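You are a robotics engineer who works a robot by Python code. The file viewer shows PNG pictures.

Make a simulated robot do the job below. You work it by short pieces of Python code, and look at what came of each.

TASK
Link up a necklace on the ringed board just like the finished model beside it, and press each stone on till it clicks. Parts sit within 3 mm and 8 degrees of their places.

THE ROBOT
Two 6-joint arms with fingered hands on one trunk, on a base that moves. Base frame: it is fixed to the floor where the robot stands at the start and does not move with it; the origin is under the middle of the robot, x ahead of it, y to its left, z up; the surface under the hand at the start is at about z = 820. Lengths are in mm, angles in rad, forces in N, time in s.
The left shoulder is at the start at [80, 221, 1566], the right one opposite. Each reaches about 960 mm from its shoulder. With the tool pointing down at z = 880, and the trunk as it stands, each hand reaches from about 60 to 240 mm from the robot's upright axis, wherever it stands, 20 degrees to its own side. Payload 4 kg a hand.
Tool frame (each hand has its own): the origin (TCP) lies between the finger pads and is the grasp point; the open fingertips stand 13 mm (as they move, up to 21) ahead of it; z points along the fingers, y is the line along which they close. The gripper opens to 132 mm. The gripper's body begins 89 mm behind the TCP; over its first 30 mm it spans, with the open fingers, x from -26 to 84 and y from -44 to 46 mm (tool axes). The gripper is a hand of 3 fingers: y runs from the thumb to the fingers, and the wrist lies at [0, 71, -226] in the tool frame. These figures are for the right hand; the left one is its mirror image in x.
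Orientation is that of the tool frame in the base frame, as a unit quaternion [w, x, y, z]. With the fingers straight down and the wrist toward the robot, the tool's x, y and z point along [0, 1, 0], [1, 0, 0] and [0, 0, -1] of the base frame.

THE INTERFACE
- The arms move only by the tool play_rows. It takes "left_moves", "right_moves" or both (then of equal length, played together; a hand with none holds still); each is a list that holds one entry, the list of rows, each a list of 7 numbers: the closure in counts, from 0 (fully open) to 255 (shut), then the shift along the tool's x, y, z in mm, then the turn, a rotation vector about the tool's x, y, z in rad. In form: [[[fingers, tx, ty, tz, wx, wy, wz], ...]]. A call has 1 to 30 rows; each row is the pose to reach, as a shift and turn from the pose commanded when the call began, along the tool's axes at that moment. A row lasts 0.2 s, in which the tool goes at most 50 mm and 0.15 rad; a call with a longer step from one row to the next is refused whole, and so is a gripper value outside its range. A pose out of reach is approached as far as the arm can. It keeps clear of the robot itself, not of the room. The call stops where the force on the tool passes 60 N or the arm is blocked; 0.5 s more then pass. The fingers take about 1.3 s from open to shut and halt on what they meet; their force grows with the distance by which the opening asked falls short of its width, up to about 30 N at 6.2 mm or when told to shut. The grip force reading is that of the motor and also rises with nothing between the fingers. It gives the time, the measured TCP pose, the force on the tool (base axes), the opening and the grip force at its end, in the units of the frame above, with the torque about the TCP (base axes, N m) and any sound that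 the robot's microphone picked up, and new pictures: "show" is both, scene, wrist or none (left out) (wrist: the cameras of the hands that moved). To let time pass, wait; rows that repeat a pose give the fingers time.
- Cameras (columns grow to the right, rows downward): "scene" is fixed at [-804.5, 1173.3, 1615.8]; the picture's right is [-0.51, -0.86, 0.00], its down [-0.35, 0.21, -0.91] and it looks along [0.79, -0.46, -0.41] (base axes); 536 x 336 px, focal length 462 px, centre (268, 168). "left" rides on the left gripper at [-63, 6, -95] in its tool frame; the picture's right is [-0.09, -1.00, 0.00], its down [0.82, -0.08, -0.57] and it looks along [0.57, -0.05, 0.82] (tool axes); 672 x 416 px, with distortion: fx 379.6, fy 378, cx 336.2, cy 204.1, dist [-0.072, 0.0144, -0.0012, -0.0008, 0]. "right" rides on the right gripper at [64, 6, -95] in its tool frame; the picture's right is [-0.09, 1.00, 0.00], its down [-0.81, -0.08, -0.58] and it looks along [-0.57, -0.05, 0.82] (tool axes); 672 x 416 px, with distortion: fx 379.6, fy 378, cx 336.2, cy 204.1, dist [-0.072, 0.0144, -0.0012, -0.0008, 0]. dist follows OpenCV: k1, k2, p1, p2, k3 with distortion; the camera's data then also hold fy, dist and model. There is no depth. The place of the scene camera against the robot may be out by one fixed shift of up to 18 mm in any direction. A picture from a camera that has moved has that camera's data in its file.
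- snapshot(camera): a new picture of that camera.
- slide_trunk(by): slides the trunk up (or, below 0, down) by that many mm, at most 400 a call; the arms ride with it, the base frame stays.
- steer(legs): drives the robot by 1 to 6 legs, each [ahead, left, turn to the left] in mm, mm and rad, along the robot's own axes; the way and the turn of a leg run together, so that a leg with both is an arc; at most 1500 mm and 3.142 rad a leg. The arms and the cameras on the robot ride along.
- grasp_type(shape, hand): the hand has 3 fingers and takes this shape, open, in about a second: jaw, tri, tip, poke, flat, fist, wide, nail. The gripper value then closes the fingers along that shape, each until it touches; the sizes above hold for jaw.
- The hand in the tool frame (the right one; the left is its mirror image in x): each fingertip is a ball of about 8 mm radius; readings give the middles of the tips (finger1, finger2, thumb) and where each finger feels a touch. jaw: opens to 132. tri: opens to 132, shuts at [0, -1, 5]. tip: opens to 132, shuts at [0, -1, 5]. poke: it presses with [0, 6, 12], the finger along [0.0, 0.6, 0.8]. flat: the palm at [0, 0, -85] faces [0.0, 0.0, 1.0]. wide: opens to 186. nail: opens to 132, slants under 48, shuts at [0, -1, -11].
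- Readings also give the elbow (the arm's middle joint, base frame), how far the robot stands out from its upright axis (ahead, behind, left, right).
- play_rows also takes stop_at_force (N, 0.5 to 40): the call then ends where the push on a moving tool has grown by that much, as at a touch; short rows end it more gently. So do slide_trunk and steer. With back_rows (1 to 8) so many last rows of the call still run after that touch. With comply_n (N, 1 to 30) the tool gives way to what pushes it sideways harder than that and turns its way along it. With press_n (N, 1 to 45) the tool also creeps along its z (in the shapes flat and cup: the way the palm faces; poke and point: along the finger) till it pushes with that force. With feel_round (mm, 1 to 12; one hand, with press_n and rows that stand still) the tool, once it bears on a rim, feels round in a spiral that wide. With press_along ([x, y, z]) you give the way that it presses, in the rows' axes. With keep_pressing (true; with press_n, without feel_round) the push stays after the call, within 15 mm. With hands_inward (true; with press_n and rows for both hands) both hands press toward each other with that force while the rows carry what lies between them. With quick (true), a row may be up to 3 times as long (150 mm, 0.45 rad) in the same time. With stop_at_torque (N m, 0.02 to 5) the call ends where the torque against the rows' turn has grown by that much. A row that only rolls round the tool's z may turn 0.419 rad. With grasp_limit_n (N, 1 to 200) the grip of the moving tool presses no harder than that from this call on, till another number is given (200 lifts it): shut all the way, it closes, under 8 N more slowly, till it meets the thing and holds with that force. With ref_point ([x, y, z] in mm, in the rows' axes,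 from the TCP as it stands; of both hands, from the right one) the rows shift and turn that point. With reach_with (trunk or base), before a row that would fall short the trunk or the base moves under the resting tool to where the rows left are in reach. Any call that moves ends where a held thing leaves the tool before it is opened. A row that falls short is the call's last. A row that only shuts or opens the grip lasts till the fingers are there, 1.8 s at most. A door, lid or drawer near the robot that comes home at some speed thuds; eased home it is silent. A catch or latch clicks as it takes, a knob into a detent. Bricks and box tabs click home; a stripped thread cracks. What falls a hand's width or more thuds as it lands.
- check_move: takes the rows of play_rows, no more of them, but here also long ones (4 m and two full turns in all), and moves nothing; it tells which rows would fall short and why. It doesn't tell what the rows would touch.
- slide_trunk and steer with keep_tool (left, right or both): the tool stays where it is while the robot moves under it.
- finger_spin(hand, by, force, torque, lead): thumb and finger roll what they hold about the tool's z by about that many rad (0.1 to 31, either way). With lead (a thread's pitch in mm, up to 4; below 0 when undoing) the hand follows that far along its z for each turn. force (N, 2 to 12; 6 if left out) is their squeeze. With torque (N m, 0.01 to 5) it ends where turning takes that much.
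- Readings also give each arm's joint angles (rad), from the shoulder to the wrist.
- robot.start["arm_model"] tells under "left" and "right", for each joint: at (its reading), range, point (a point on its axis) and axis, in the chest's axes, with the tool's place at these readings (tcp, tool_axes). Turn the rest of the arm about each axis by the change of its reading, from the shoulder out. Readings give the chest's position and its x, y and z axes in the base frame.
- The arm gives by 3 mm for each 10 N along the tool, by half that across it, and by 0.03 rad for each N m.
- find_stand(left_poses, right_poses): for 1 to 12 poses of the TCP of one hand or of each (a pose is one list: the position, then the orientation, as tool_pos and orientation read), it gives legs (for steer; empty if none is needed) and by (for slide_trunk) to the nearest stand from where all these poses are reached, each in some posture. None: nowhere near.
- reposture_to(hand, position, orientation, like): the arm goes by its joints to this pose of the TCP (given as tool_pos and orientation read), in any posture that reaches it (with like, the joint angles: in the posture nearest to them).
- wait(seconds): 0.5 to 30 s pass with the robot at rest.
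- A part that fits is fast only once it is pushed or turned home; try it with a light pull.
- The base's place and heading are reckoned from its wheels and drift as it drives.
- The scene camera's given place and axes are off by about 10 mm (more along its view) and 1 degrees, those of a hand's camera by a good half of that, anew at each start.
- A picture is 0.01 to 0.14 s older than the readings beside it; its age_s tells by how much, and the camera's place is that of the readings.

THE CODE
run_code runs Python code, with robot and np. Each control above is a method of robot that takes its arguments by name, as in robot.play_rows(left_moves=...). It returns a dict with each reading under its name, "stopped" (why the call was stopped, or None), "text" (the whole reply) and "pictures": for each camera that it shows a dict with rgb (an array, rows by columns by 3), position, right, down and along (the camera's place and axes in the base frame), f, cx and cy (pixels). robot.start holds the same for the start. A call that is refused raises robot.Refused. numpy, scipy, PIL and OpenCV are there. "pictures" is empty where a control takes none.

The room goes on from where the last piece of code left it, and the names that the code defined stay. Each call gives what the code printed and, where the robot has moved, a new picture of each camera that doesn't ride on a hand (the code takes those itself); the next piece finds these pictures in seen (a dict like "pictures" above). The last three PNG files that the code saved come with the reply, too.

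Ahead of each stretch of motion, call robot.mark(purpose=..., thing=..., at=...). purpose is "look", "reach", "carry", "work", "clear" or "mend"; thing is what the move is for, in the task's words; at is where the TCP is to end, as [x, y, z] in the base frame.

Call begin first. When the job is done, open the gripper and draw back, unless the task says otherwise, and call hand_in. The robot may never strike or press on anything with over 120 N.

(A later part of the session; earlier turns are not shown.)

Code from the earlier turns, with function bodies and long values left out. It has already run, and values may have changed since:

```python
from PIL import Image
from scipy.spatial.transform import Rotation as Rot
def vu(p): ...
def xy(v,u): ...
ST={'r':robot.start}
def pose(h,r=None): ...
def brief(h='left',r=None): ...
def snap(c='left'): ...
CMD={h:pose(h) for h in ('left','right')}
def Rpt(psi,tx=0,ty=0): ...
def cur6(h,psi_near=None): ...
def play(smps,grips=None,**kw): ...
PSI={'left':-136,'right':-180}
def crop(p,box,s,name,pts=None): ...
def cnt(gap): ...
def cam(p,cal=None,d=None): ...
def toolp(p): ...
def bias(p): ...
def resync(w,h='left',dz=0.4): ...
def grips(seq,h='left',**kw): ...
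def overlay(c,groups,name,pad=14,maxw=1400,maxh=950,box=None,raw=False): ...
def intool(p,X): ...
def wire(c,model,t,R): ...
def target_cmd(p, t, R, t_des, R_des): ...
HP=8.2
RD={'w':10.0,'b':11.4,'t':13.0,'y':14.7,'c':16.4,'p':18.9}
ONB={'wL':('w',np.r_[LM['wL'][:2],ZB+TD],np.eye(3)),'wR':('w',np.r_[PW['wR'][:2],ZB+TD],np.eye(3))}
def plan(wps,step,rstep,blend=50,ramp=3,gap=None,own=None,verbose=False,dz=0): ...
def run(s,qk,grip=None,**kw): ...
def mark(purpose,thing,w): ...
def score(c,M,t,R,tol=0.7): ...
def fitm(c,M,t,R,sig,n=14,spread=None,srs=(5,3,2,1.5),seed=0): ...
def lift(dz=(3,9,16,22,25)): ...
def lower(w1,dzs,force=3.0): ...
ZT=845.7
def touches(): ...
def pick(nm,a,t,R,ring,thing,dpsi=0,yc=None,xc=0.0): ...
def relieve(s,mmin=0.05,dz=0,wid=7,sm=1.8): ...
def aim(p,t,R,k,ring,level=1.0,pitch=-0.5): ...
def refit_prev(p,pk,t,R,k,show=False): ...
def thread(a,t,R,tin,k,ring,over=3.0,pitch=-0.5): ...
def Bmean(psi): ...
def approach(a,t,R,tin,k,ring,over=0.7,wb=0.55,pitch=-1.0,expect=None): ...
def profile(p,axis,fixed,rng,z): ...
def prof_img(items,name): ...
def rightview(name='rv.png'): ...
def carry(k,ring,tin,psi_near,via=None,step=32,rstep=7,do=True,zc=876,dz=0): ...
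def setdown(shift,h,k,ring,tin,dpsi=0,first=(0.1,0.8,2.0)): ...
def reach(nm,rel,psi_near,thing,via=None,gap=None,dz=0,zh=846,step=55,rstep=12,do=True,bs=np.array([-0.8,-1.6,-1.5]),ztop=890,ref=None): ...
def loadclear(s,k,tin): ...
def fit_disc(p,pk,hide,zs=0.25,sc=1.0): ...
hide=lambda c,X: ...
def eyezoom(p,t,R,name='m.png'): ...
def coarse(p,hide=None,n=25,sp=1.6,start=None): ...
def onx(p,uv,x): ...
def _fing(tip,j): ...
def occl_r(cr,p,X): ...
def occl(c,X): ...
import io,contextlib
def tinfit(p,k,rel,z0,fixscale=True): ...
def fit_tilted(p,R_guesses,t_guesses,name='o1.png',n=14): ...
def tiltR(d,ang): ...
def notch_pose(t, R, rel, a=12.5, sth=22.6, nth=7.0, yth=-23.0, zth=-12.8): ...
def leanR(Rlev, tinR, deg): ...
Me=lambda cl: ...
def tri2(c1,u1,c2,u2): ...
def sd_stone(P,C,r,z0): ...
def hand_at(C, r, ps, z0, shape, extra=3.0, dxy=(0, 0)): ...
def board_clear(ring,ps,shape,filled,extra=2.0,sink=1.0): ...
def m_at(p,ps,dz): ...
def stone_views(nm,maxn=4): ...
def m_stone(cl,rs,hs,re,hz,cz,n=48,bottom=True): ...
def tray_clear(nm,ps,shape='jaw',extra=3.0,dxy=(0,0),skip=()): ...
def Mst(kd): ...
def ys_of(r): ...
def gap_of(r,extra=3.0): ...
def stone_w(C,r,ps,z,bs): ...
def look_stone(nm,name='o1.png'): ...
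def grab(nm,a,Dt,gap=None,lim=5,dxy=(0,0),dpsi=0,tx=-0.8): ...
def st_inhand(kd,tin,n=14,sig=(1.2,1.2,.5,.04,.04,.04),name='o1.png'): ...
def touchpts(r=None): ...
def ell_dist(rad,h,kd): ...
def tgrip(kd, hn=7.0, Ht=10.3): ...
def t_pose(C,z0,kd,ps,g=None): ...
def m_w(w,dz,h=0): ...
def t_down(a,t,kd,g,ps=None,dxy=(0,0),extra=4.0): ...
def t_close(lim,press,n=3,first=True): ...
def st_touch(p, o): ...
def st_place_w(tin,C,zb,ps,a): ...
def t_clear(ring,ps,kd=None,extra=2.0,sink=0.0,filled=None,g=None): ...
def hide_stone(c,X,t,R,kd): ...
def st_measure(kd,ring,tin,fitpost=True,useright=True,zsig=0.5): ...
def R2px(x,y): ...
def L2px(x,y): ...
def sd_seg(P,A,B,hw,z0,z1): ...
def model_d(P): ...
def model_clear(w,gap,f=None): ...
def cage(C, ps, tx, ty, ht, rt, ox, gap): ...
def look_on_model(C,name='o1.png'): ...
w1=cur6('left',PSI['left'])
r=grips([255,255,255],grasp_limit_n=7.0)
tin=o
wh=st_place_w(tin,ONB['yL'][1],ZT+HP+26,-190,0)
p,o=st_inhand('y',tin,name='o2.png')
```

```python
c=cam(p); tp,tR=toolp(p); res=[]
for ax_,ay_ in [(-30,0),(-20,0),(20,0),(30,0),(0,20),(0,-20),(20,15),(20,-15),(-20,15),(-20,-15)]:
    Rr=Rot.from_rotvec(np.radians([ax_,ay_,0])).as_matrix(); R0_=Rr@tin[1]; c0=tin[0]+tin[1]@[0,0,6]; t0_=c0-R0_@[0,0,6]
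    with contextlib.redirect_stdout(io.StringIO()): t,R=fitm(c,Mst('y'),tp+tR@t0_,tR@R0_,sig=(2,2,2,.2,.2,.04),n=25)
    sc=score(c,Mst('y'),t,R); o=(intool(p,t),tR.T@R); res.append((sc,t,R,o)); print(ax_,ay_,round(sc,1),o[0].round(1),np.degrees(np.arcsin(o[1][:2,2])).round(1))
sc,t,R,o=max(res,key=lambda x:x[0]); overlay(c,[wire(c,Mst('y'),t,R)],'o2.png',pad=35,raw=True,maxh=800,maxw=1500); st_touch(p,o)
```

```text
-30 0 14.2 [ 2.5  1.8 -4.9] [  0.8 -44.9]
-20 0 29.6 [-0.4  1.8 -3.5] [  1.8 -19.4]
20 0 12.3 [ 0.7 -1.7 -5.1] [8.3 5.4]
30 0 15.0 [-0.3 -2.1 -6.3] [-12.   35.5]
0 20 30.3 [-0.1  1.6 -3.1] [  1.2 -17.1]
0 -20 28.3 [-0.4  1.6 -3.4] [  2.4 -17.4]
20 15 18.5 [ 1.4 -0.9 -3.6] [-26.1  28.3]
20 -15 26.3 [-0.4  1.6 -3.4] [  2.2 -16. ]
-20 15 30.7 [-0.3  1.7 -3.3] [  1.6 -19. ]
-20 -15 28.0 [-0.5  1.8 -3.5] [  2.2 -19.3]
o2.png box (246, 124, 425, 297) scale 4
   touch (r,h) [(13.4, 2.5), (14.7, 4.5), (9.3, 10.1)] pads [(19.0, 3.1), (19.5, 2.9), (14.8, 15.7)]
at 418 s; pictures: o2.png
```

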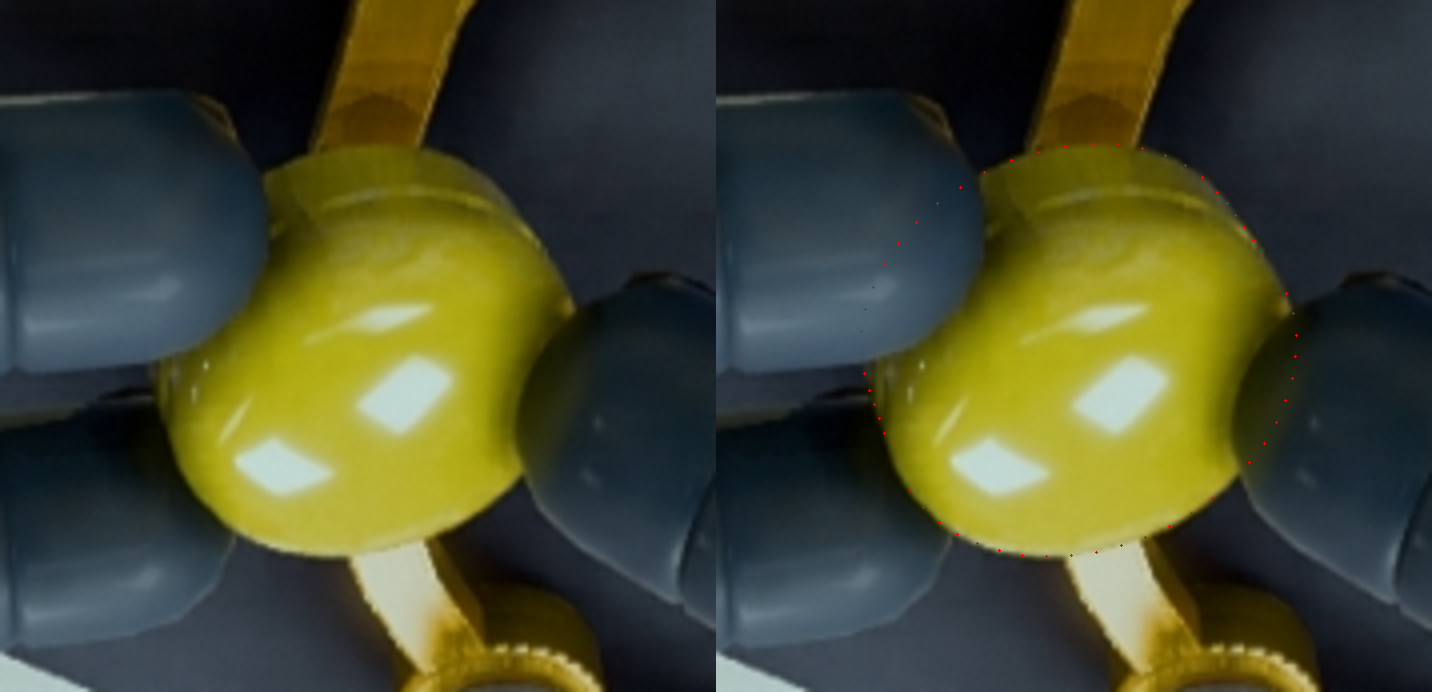

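```python
tin_t=o; w0=cur6('left',PSI['left']); R0=Rpt(*w0[3:]); piv=np.array([0,0,-8.]); w1=w0.copy(); w1[4]=-4; R1=Rpt(*w1[3:])
# wanted xy: where the hand stood while pressing on the band (470.8,-174.8), plus 1.2 mm along tool y
dxy=xy(470.8,-174.8)-toolp(p)[0][:2]+(R0@[0,1.2,0])[:2]; print(dxy)
w1[:3]=w0[:3]+R0@piv-R1@piv+np.r_[dxy,0]
print(model_clear(w1-[0,0,14+3.1,0,0,0],21))
mark('mend','yellow stone',w1-[0,0,17,0,0,0])
s=np.array([w0*.5+w1*.5]+[w1]*8); s[:,2]-=[1.5,3,4.2,5.2,6.2,7.2,8.2,9.2,10.2]
zb=pose('left')[0][2]-CMD['left'][0][2]
r=play({'left':s},stop_at_force=1.5); PSI['left']=w1[3]; resync(w1,dz=-zb); brief()
p,o=st_inhand('y',tin_t,sig=(1.5,1.5,1.5,.15,.1,.04),n=25,name='o2.png'); st_touch(p,o); print(r['left_fingertips'])
```

```text
[-0.0070761   0.15975719]
(4.0, 'band')
left t=420.6 pos [471.5 172.8 836.1] vu [ 470.5 -175.5] psi -149.7 zax [-0.022 -0.061 -0.998] F [-0.1, 0.7, 0.4] gap 17.9 gf 7.3 stopped stopped in row 9 (left hand): the force on the tool changed by as much as was asked; the commanded pose now lies on the row's line, as far along as the tool got
   >> left_touch: [[-7.1, 11.2, -8.6], [8.7, 11.9, -10.6], [0.8, -11.6, -10.1]]
   score 29 of 53   pose vu [ 469.26 -176.09] z 839.92 dir -13.52 pitch(up+) -17.6 roll(left up+) -12.7
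   in tool [-0.33  1.64 -3.12] axis in tool (deg) [  2.1 -17.8] px [339.5 218.1]
o2.png box (247, 124, 425, 297) scale 3
   touch (r,h) [(12.8, 2.0), (15.0, 4.3), (10.4, 10.8)] pads [(19.1, 3.4), (19.6, 3.4), (14.9, 15.6)]
[[-12.0, 14.7, -11.4], [11.6, 15.6, -10.8], [0.2, -17.4, -13.3]]
at 421 s; pictures: scene, o2.png
```

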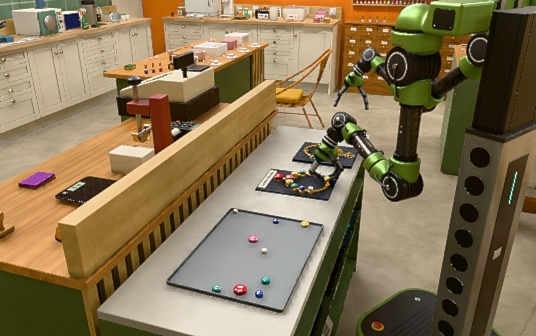

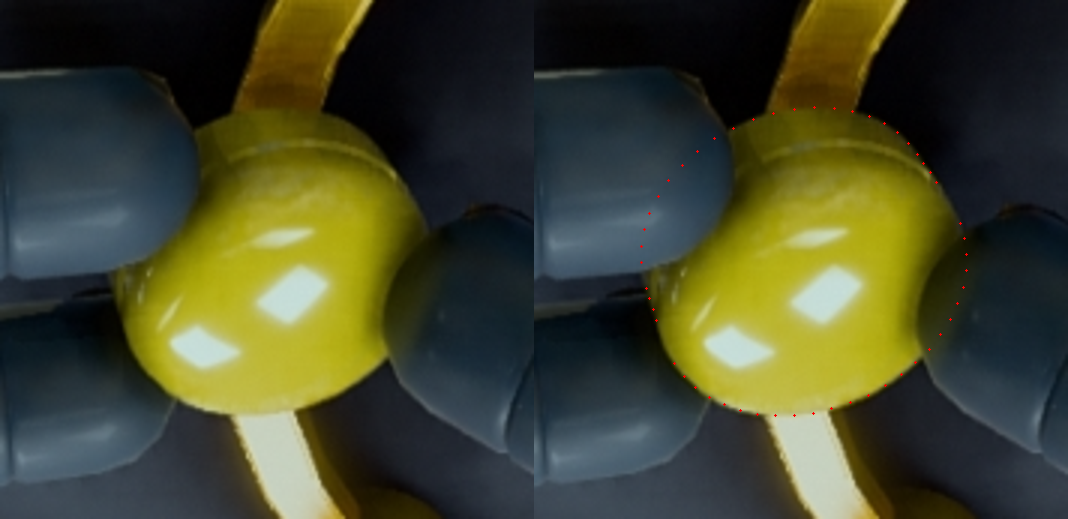

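```python
tin_t=o; w1=cur6('left',PSI['left']); s=np.array([w1]*7); s[:,2]-=[0.6,1.3,2.1,2.9,3.7,4.4,4.4]; zb=pose('left')[0][2]-CMD['left'][0][2]
r=play({'left':s},{'left':255},stop_at_force=7.0,grasp_limit_n=2.0); resync(w1,dz=-zb); brief()
def fit_multi(kd,tin,name='o2.png',tries=((0,0),(-10,0),(10,0),(20,0),(-20,0))):
    p=snap('left'); c=cam(p); tp,tR=toolp(p); res=[]
    for ax_,ay_ in tries:
        Rr=Rot.from_rotvec(np.radians([ax_,ay_,0])).as_matrix(); R0_=Rr@tin[1]; c0=tin[0]+tin[1]@[0,0,6]; t0_=c0-R0_@[0,0,6]
        with contextlib.redirect_stdout(io.StringIO()): t,R=fitm(c,Mst(kd),tp+tR@t0_,tR@R0_,sig=(1.5,1.5,1.5,.15,.1,.04),n=22)
        res.append((score(c,Mst(kd),t,R),t,R,(intool(p,t),tR.T@R)))
    sc,t,R,o=max(res,key=lambda x:x[0]); print('   scores',[round(x[0]) for x in res],'in tool',o[0].round(2),'axis in tool',np.degrees(np.arcsin(o[1][:2,2])).round(1),'world vu',vu(t).round(1),'z %.1f'%t[2],'tilt %.1f'%np.degrees(np.arccos(R[2,2])))
    overlay(c,[wire(c,Mst(kd),t,R)],name,pad=35,raw=True,maxh=600); st_touch(p,o); return p,o
p,o=fit_multi('y',tin_t); print(r['left_fingertips'])
```

```text
left t=422.8 pos [471.1 174.7 836.1] vu [ 471.4 -173.8] psi -149.7 zax [-0.022 -0.061 -0.998] F [-0.5, 0.4, 3.5] gap 17.9 gf 2.3 stopped stopped in row 7 (left hand): the force on the tool changed by as much as was asked; the commanded pose now lies on the row's line, as far along as the tool got
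   >> left_touch: [[-5.8, 12.4, -9.0], [8.8, 11.1, -11.5], [1.6, -10.3, -10.8]]
   scores [30, 29, 27, 26, 27] in tool [-0.28  1.81 -3.99] axis in tool [  1.2 -18.7] world vu [ 469.2 -175.5] z 840.3 tilt 22.5
o2.png box (246, 125, 425, 299) scale 3
   touch (r,h) [(12.9, 1.2), (14.4, 4.3), (9.4, 10.4)] pads [(19.1, 0.5), (20.7, 2.5), (16.6, 13.7)]
[[-11.9, 15.9, -9.6], [11.8, 17.1, -11.5], [-0.7, -18.3, -11.7]]
at 423 s; pictures: scene, o2.png
```

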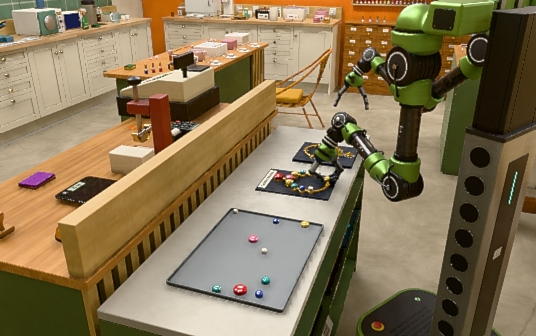

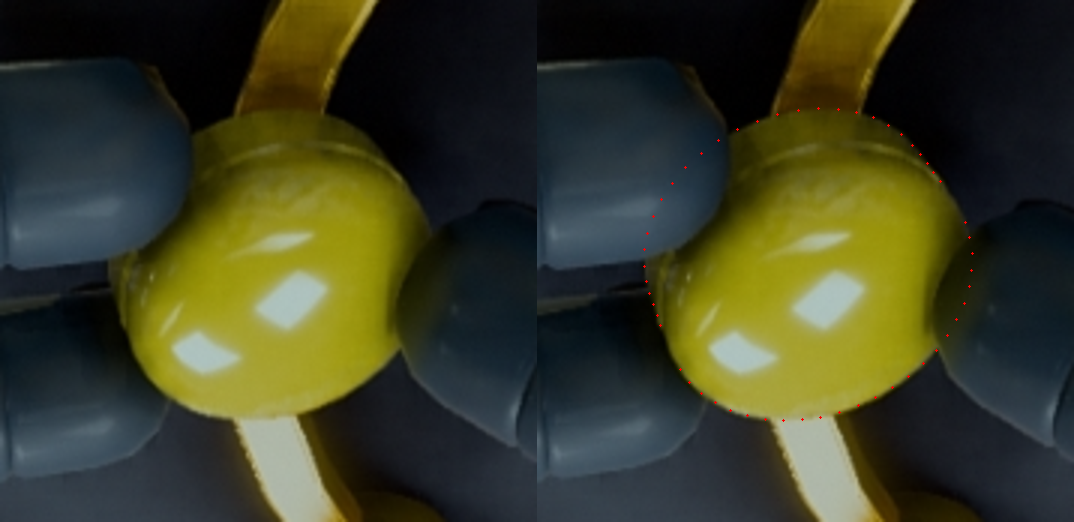

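```python
tin_t=o; w1=cur6('left',PSI['left']); print(w1,pose('left')[0])
s=np.array([w1]*7); s[:,2]-=[0,0,0.8,1.8,2.8,3.6,4.0]; zb=pose('left')[0][2]-CMD['left'][0][2]
r=play({'left':s},{'left':cnt(24.5)},stop_at_force=3.0); resync(w1,dz=-zb); brief()
Rl=Rot.from_rotvec(np.radians([22,0,0])).as_matrix()
p=snap('left'); tp,tR=toolp(p); print((tR@Rl@tin_t[1])[:,2].round(2))
p,o=fit_multi('y',(tR.T@(np.r_[xy(469.2,-175.5),838.2]-tp),tR.T@np.eye(3)),tries=((0,0),(-10,0),(10,0),(-20,0))); print(r['left_fingertips'])
```

```text
[ 4.69605045e+02  1.71427265e+02  8.38951366e+02 -1.50000000e+02
 -4.00000000e+00  4.34059948e-16] [471.1 174.7 836.1]
left t=425.1 pos [471.8 172.3 831.4] vu [ 470.4 -176.1] psi -149.7 zax [-0.022 -0.061 -0.998] F [-0.1, 0.7, -0.1] gap 24.4 gf 0.1 stopped None
[ 0.02 -0.    1.  ]
   scores [43, 43, 42, 45] in tool [-1.28  0.63 -7.58] axis in tool [1.7 2.4] world vu [ 469.6 -175. ] z 838.8 tilt 2.2
o2.png box (243, 130, 424, 306) scale 3
   touch (r,h) [None, None, None] pads [(22.5, 3.1), (23.4, 4.7), (21.9, 3.0)]
[[-12.0, 20.5, -10.2], [12.3, 20.0, -11.1], [-0.3, -21.1, -11.5]]
at 425 s; pictures: scene, o2.png
```

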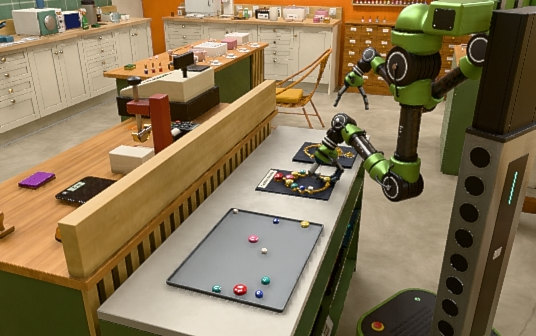

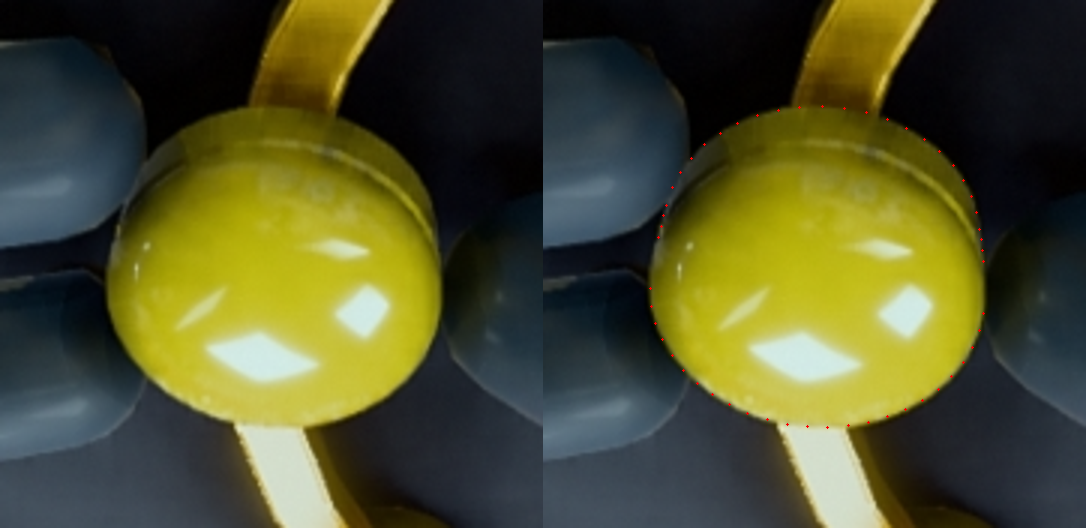

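```python
tin=o
r=grips([255,255,255],grasp_limit_n=6.0); brief(); print(r['left_fingertips'])
p,o=fit_multi('y',tin,name='o1.png',tries=((0,0),)); tin=o
wh=st_place_w(tin,ONB['yL'][1],ZT+HP+26,-190,4); mark('carry','yellow stone',wh)
lift((2,5,9,13,15))
p,o=fit_multi('y',tin,tries=((0,0),(-12,0),(12,0))); print(ST['r']['left_fingertips'], bias(p))
```

```text
left t=426.3 pos [471.8 172.4 831.3] vu [ 470.5 -176. ] psi -149.7 zax [-0.022 -0.061 -0.998] F [0.0, 0.2, 0.1] gap 18.4 gf 5.9 stopped None
   >> left_touch: [[-6.8, 13.3, -11.2], [8.1, 12.7, -12.4], [-0.1, -12.2, -13.1]]
[[-12.4, 16.9, -10.3], [11.7, 16.9, -10.7], [0.3, -18.1, -12.3]]
   scores [34] in tool [-1.08  0.39 -8.36] axis in tool [0.8 5.8] world vu [ 470.  -174.9] z 839.5 tilt 2.3
o1.png box (242, 131, 424, 309) scale 3
   touch (r,h) [(13.8, 4.0), (14.9, 5.4), (13.0, 3.5)] pads [(19.8, 3.4), (20.6, 4.2), (18.8, 2.1)]
left t=427.7 pos [470.7 173.1 845.6] vu [ 470.1 -174.8] psi -149.7 zax [-0.022 -0.061 -0.998] F [-0.6, -0.3, -0.4] gap 18.4 gf 5.7 stopped None
   >> left_touch: [[-6.9, 12.7, -11.0], [8.2, 11.6, -12.0], [-0.5, -12.2, -12.4]]
   scores [36, 34, 36] in tool [-1.03  0.18 -8.3 ] axis in tool [0.3 7.3] world vu [ 469.8 -173.8] z 853.5 tilt 3.5
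o2.png box (242, 131, 425, 309) scale 3
   touch (r,h) [(13.4, 4.2), (14.2, 5.2), (12.8, 2.5)] pads [(19.9, 4.0), (20.7, 4.6), (18.7, 1.7)]
[[-12.4, 16.9, -10.3], [11.7, 16.9, -10.7], [0.3, -18.1, -12.3]] (array([ 1.04908595,  1.57016585, -4.7414728 ]), array([ 0.33227966,  0.21387534, -0.07663834]))
at 428 s; pictures: scene, o1.png, o2.png
```

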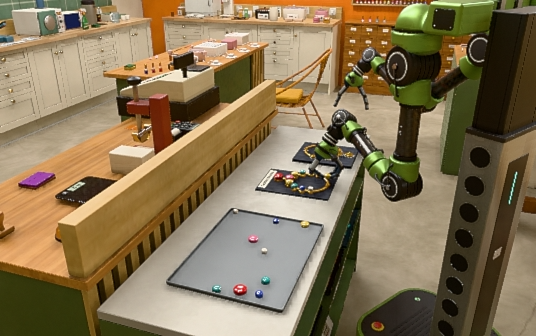

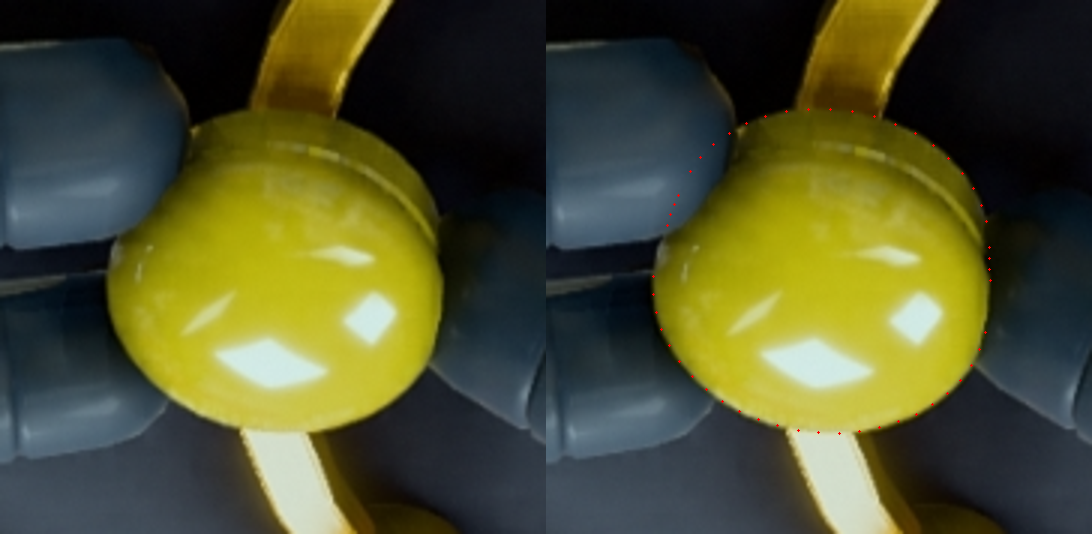

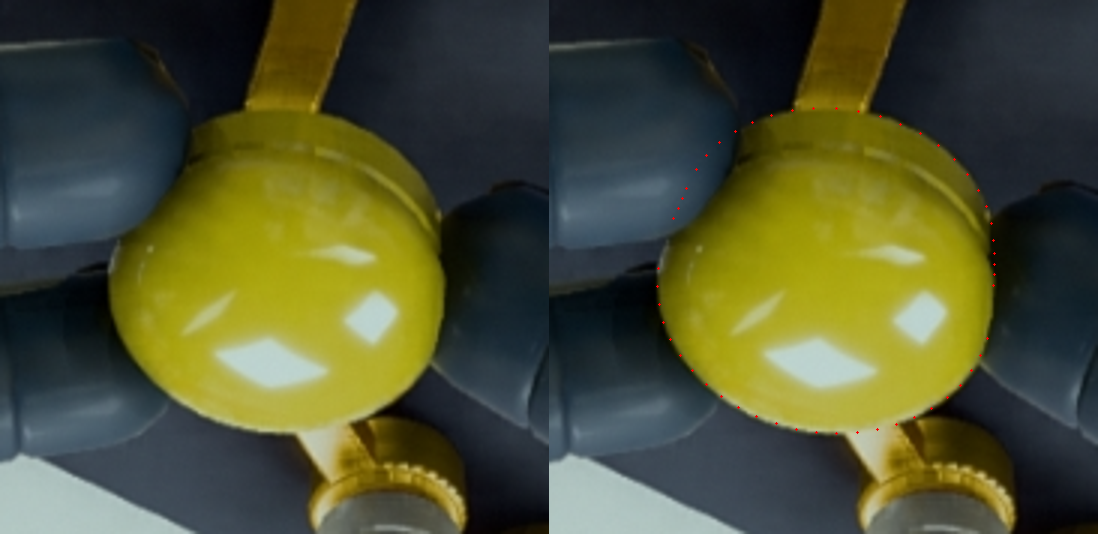

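```python
tin=o; w0=cur6('left',PSI['left']); b_=bias(p)[0]
wh=st_place_w(tin,ONB['yL'][1],ZT+HP+26,-190,6); wh[:3]-=np.r_[Bmean(-190)[:2],-4.2]
wa=w0.copy(); wa[2]=wh[2]+2; wa[3]=-153
wb=wh.copy(); wb[2]+=2
s,m,qk=plan([wa,wh],30,6.0,blend=25,ramp=3); print(qk,[(round(vu(w)[1]),round(w[2])) for w in s]); print([model_clear(w-[0,0,4.7,0,0,0],19)[0] for w in s[:12]])
```

```text
rows 12 margin 0.18 max step 29 mm 0.080 rad
False [(-175, 853), (-176, 867), (-198, 878), (-227, 877), (-256, 877), (-286, 877), (-315, 877), (-344, 876), (-373, 876), (-399, 876), (-414, 876), (-417, 876)]
[13.8, 26.9, 32.1, 25.9, 38.5, 61.9, 88.2, 115.0, 139.8, 163.4, 176.6, 179.0]
at 428 s; pictures: none, as the robot has not moved
```

```python
s,m,qk=plan([wa,wh],24,5.0,blend=25,ramp=3)
mark('carry','yellow stone',wh); run(s,qk)
p,t,R,o,P2=st_measure('y','yL',tin); st_touch(p,o)
```

```text
rows 14 margin 0.18 max step 24 mm 0.065 rad
left t=431.6 pos [645.4   3.4 871.9] vu [ 492.3 -417.3] psi -189.7 zax [-0.082 -0.048 -0.995] F [0.6, 1.4, -0.2] gap 18.3 gf 5.5 stopped None
   >> left_touch: [[-7.4, 12.6, -11.1], [7.6, 12.5, -11.3], [-0.5, -11.3, -12.6]]
   score 36 of 53   pose vu [ 492.82 -416.62] z 880.62 dir -80.20 pitch(up+) -0.0 roll(left up+) 1.6
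   in tool [-1.01  0.13 -8.24] axis in tool (deg) [0.4 7. ] px [333.8 228.6]
   coarse score 200 of 270 true-read [-1.05  1.78] 0.16
   joint: inliers [(36, 36), (216, 256), (24, 26), (23, 32)] tip res [] d [-0.02 -0.05 -0.13] din [ 0.1  -0.02  0.1 ] [-0.1  0.1  0. ] scale 0.0075
   pose vu [ 491.61 -415.4 ] z 879.96 dir -80.09 pitch(up+) 0.0 roll(left up+) 1.6
   post refit moves [-0.43 -0.49] score 40 of 63 post - ring [-0.13 -0.14]
   stone - post [4.35 0.93] bottom over tip 26.06 over seat 32.26 bias [2.27 0.98] -3.39
o1.png box (233, 92, 435, 294) scale 3
o2.png box (np.int64(300), np.int64(247), np.int64(380), np.int64(319)) scale 6
   touch (r,h) [(13.7, 4.4), (14.6, 4.7), (11.9, 3.1)] pads [(20.0, 4.1), (20.6, 4.7), (18.6, 1.9)]
at 432 s; pictures: scene, o1.png, o2.png
```

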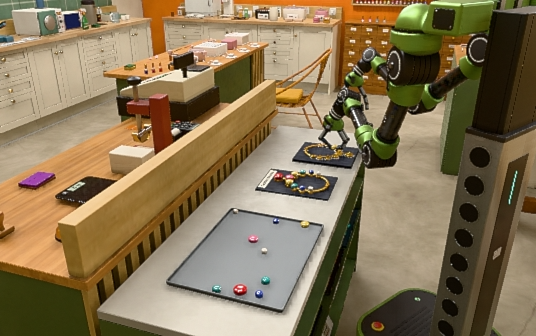

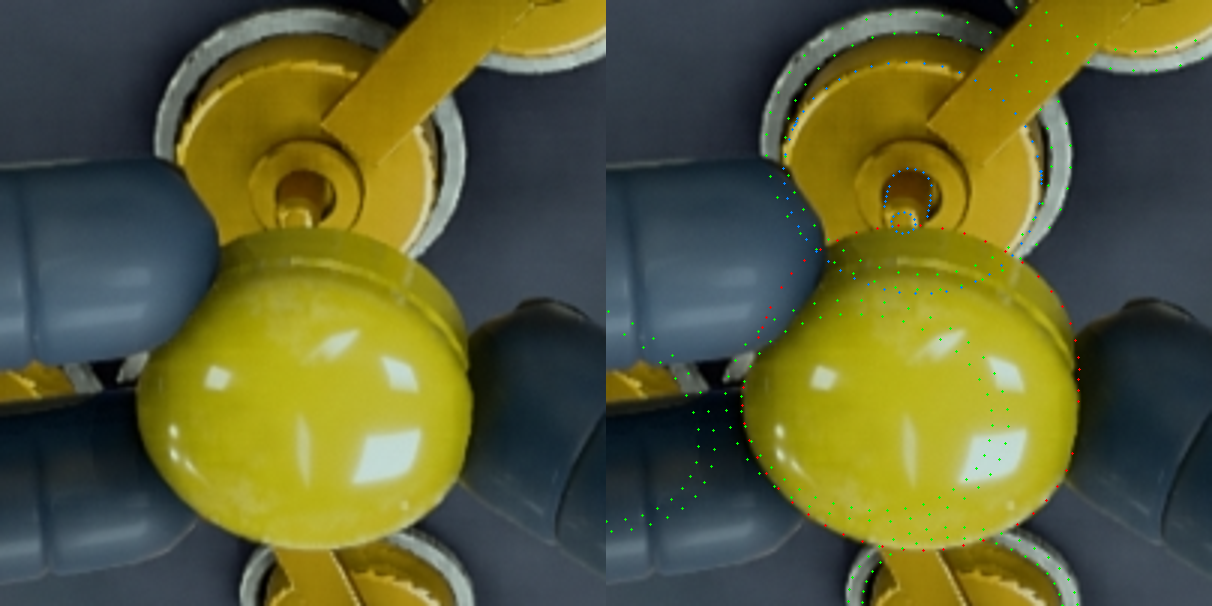

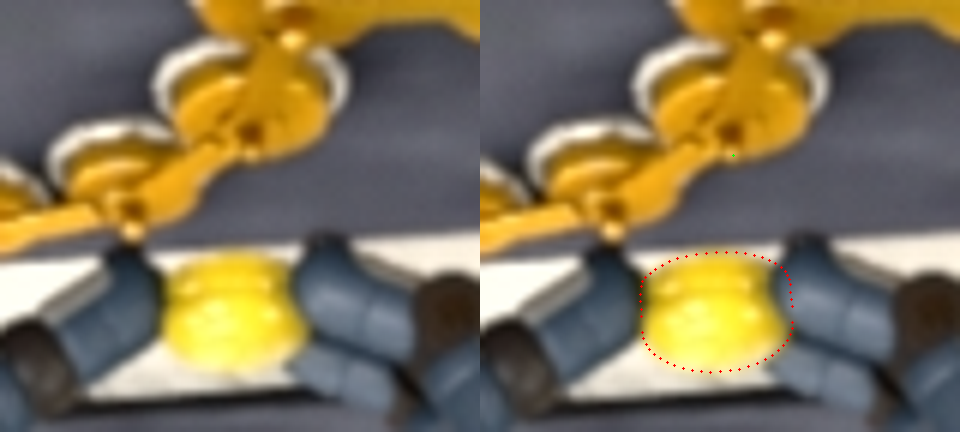

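```python
tin=o; ONB['yL']=(ONB['yL'][0],P2*0.7+ONB['yL'][1]*0.3,ONB['yL'][2]); Pp=ONB['yL'][1]
def st_goto(p,t,R,P,h,level=True):
    # command that puts the stone's base h over the post's tip, upright
    Rd=Rot.align_vectors([[0,0,1.]],[R[:,2]])[0].as_matrix()@R if level else R
    return target_cmd(p,t,R,np.r_[P[:2],ZT+HP+h],Rd)
w1=st_goto(p,t,R,Pp,3.0,level=False); print(w1,cur6('left',PSI['left']))
w0=cur6('left',PSI['left']); s=np.array([w0+(w1-w0)*f_ for f_ in (0.15,0.45,0.75,0.93,1)]); s[:,:2]=[w0[:2]+(w1-w0)[:2]*f_ for f_ in (0.3,0.7,0.95,1,1)]
mark('carry','yellow stone',w1-[0,0,9,0,0,0]); run(s,False)
p,t,R,o,P2=st_measure('y','yL',tin,fitpost=False)
```

```text
[ 6.39484045e+02 -1.89857160e+00  8.52766862e+02 -1.90000000e+02
 -6.00000000e+00  1.65899267e-15] [ 6.42184067e+02  1.43976119e+00  8.75826437e+02 -1.90000000e+02
 -6.00000000e+00  1.49100067e-16]
left t=433.1 pos [641.1   1.3 849.1] vu [ 487.7 -416.1] psi -189.7 zax [-0.083 -0.045 -0.996] F [-1.3, -0.3, 0.3] gap 18.8 gf 6.4 stopped None
   >> left_touch: [[-6.6, 12.4, -12.3], [7.8, 12.2, -12.7], [-0.3, -12.2, -13.2]]
   score 34 of 52   pose vu [ 489.74 -415.72] z 856.91 dir -80.11 pitch(up+) -0.9 roll(left up+) 0.4
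   in tool [-0.83 -0.08 -8.24] axis in tool (deg) [0.8 5.5] px [335.3 229.4]
   coarse score 212 of 286 true-read [-1.55  0.29] -0.23
   joint: inliers [(36, 37), (228, 279), (20, 20), (33, 34)] tip res [] d [-0.03 -0.03  0.05] din [-0.    0.02  0.02] [-0.3 -0.1 -0. ] scale 0.0008
   pose vu [ 488.13 -415.48] z 856.66 dir -80.31 pitch(up+) -1.1 roll(left up+) 0.1
   stone - post [0.75 0.69] bottom over tip 2.76 over seat 8.96 bias [2.77 1.42] -4.23
o1.png box (234, 123, 436, 295) scale 3
o2.png box (np.int64(301), np.int64(238), np.int64(381), np.int64(310)) scale 6
at 433 s; pictures: scene, o1.png, o2.png
```

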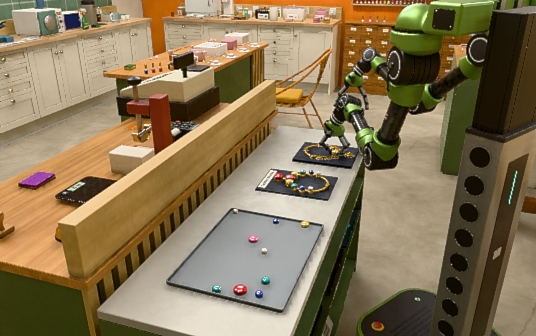

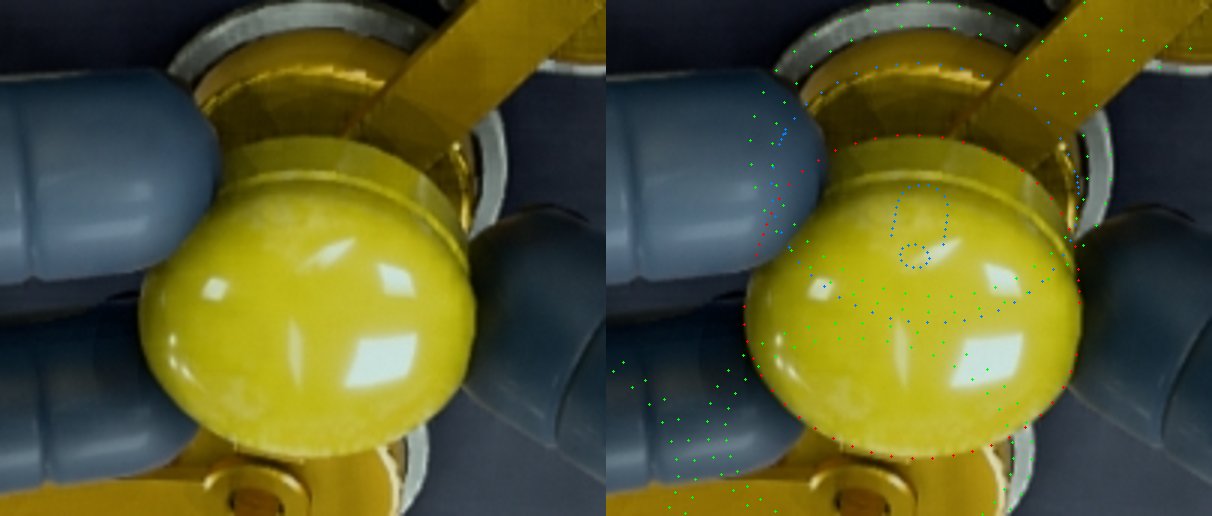

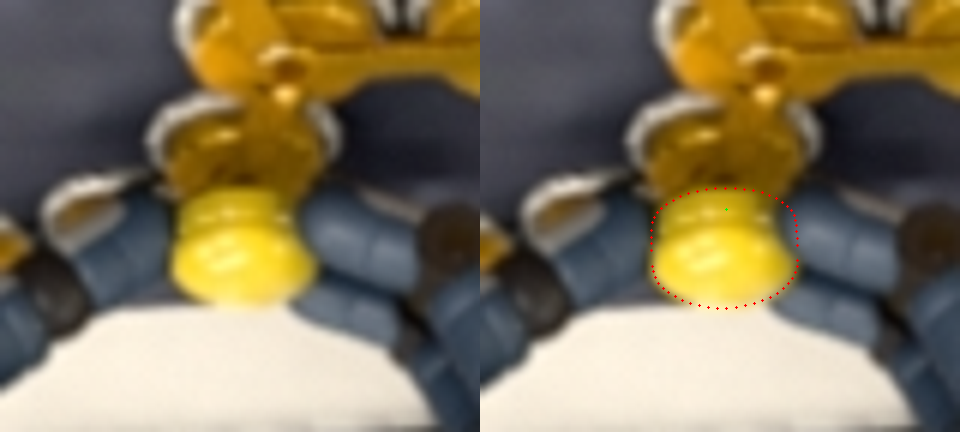

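```python
tin=o; w1=st_goto(p,t,R,Pp+np.r_[xy(0,0.2),0],2.76,level=False)
mark('work','yellow stone',w1-[0,0,13,0,0,0])
r=lower(w1,np.array([0.8,1.8,2.8,3.8,4.8,5.8,6.8,7.8,8.8,9.6]),force=3.0); print(r['text'].split('\n')[0:3], r['left_moment'])
p,t,R,o,P2=st_measure('y','yL',tin,fitpost=False); st_touch(p,o)
```

```text
left t=435.8 pos [6.427e+02 3.000e-01 8.413e+02] vu [ 488.3 -417.9] psi -189.7 zax [-0.082 -0.048 -0.995] F [0.5, 0.6, 1.7] gap 18.5 gf 5.8 stopped stopped in row 10 (left hand): the force on the tool changed by as much as was asked; the commanded pose now lies on the row's line, as far along as the tool got
   >> left_touch: [[-6.9, 13.2, -12.1], [7.3, 11.6, -13.5], [-0.3, -11.2, -13.0]]
['clock: 435.8', 'left_tool_pos: [642.7, 0.3, 841.3]', 'left_orientation: [0.041, 0.869, -0.493, -0.024]'] [0.0, 0.01, 0.01]
   score 37 of 52   pose vu [ 488.22 -417.64] z 849.92 dir -80.15 pitch(up+) -0.6 roll(left up+) -0.2
   in tool [-0.93  0.45 -8.5 ] axis in tool (deg) [0.4 5.1] px [333.3 229.5]
   coarse score 200 of 279 true-read [-0.72  0.73] -0.07
   joint: inliers [(39, 40), (217, 269), (8, 11), (32, 32)] tip res [] d [ 0.01  0.   -0.06] din [-0.05  0.02 -0.06] [-0. -0. -0.] scale -0.0016
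   pose vu [ 487.53 -416.76] z 849.98 dir -80.35 pitch(up+) -0.5 roll(left up+) -0.2
   stone - post [ 0.14 -0.59] bottom over tip -3.92 over seat 2.28 bias [3.35 0.24] -3.68
o1.png box (232, 130, 437, 295) scale 3
o2.png box (np.int64(301), np.int64(235), np.int64(381), np.int64(307)) scale 6
   touch (r,h) [(13.7, 4.6), (13.5, 6.0), (12.0, 3.4)] pads [(19.5, 2.8), (20.5, 3.7), (18.9, 1.7)]
at 436 s; pictures: scene, o1.png, o2.png
```

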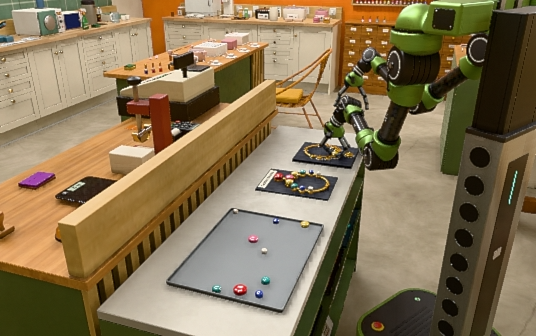

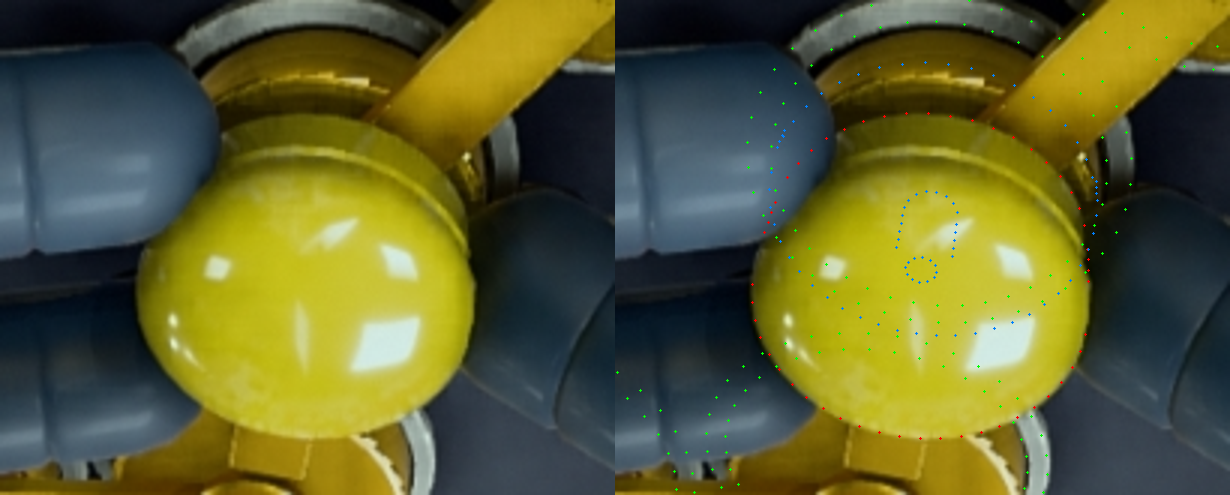

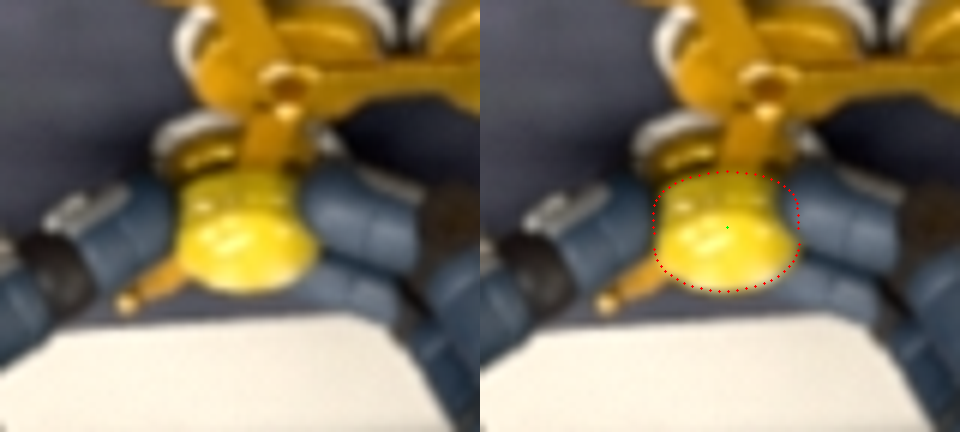

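```python
tin=o; w1=cur6('left',PSI['left']); w1[:2]+=xy(-0.2,0.5)
r=lower(w1,np.array([0.8,1.6,2.4,3.2,4.0,4.6]),force=8.0); print(r['left_moment']); print([l for l in r['text'].split('\n') if not l.startswith(('left_','right_','trunk','robot','stands','chest','clock','left j'))])
p,t,R,o,P2=st_measure('y','yL',tin,fitpost=False); st_touch(p,o)
```

```text
left t=437.2 pos [6.415e+02 6.000e-01 8.400e+02] vu [ 487.6 -416.9] psi -189.7 zax [-0.082 -0.048 -0.995] F [0.6, -0.3, 7.6] gap 19.0 gf 6.0 stopped None
   >> left_touch: [[-8.3, 11.9, -7.2], [7.9, 12.0, -10.3], [-0.2, -11.6, -12.8]]
   >> heard: snap
[0.01, 0.01, -0.02]
['heard: snap']
   score 38 of 52   pose vu [ 488.22 -416.85] z 848.25 dir -80.13 pitch(up+) -0.6 roll(left up+) 0.2
   in tool [-0.83  0.25 -8.81] axis in tool (deg) [0.5 5.4] px [334.  230.8]
   coarse score 205 of 289 true-read [-0.56  0.45] 0.49
   joint: inliers [(41, 42), (227, 277), (5, 9), (35, 35)] tip res [] d [ 0.01  0.04 -0.05] din [-0.03  0.   -0.04] [0.1 0.  0. ] scale -0.0021
   pose vu [ 487.73 -416.22] z 848.89 dir -80.37 pitch(up+) -0.5 roll(left up+) 0.3
   stone - post [ 0.35 -0.04] bottom over tip -5.01 over seat 1.19 bias [3.53 0.42] -0.48
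o1.png box (232, 135, 437, 296) scale 3
o2.png box (np.int64(301), np.int64(235), np.int64(381), np.int64(307)) scale 6
   touch (r,h) [(13.9, -0.6), (14.5, 2.7), (12.2, 2.8)] pads [(20.5, 4.1), (20.6, 3.6), (18.7, 1.3)]
at 437 s; pictures: scene, o1.png, o2.png
```

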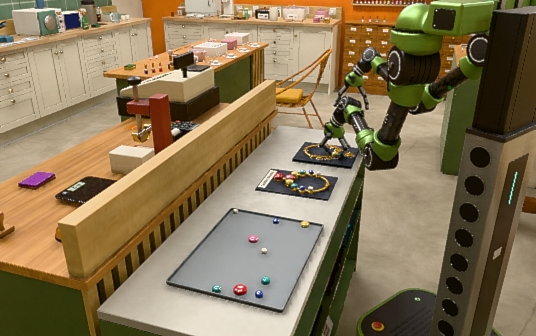

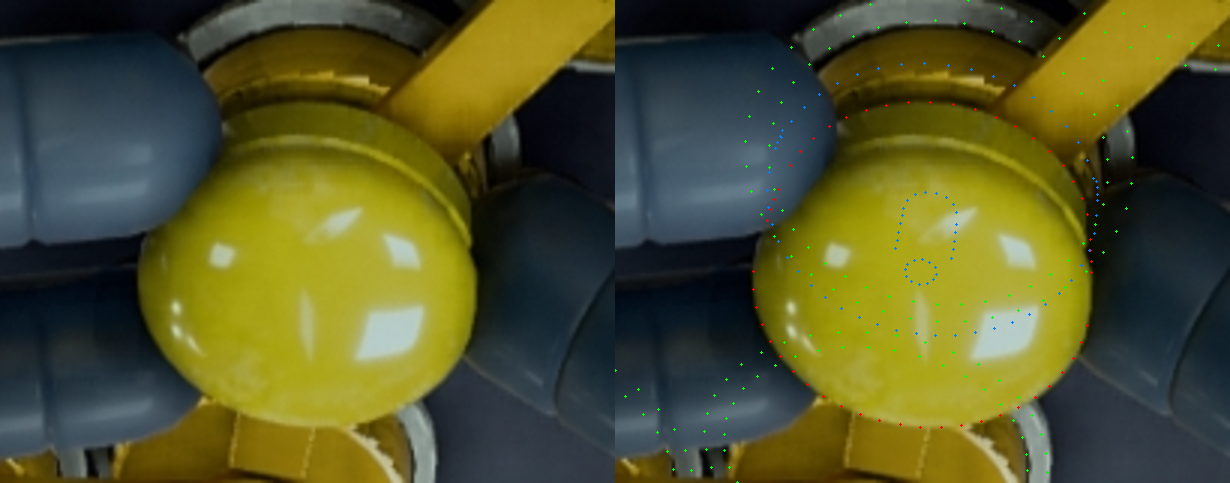

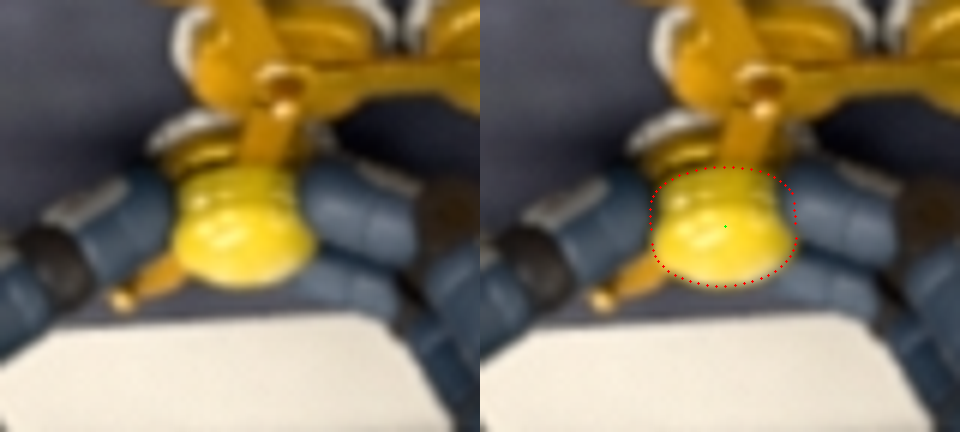

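```python
tin=o; pA=p; wP=cur6('left',PSI['left'])
mark('work','yellow stone',wP+[0,0,2,0,0,0])
lift((2,4,5.5,5.5))
p,t,R,o,P2=st_measure('y','yL',tin,fitpost=False); pB=p
box=(230,110,450,300); Image.fromarray(np.hstack([crop(pA,box,3,None),crop(pB,box,3,None)])).save('o3.png')
```

```text
left t=438.3 pos [640.9   1.4 842. ] vu [ 487.6 -415.9] psi -189.7 zax [-0.083 -0.045 -0.996] F [-0.2, -0.8, 0.4] gap 18.4 gf 6.3 stopped None
   >> left_touch: [[-6.9, 13.3, -9.4], [8.0, 12.3, -11.9], [0.4, -10.9, -12.6]]
   score 36 of 52   pose vu [ 488.21 -415.54] z 849.37 dir -80.14 pitch(up+) -0.9 roll(left up+) 0.7
   in tool [-1.1   0.41 -8.42] axis in tool (deg) [0.8 5.8] px [333.2 228.9]
   coarse score 212 of 287 true-read [-0.94  0.41] 0.57
   joint: inliers [(38, 39), (224, 274), (9, 12), (31, 32)] tip res [] d [ 0.    0.01 -0.01] din [ 0.04 -0.01  0.05] [0.1 0.  0. ] scale 0.0006
   pose vu [ 487.28 -415.2 ] z 849.83 dir -80.33 pitch(up+) -0.8 roll(left up+) 0.7
   stone - post [-0.1   0.97] bottom over tip -4.07 over seat 2.13 bias [3.26 1.38] -4.36
o1.png box (232, 135, 438, 294) scale 3
o2.png box (np.int64(301), np.int64(235), np.int64(381), np.int64(307)) scale 6
at 438 s; pictures: scene, o1.png, o2.png, o3.png
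```

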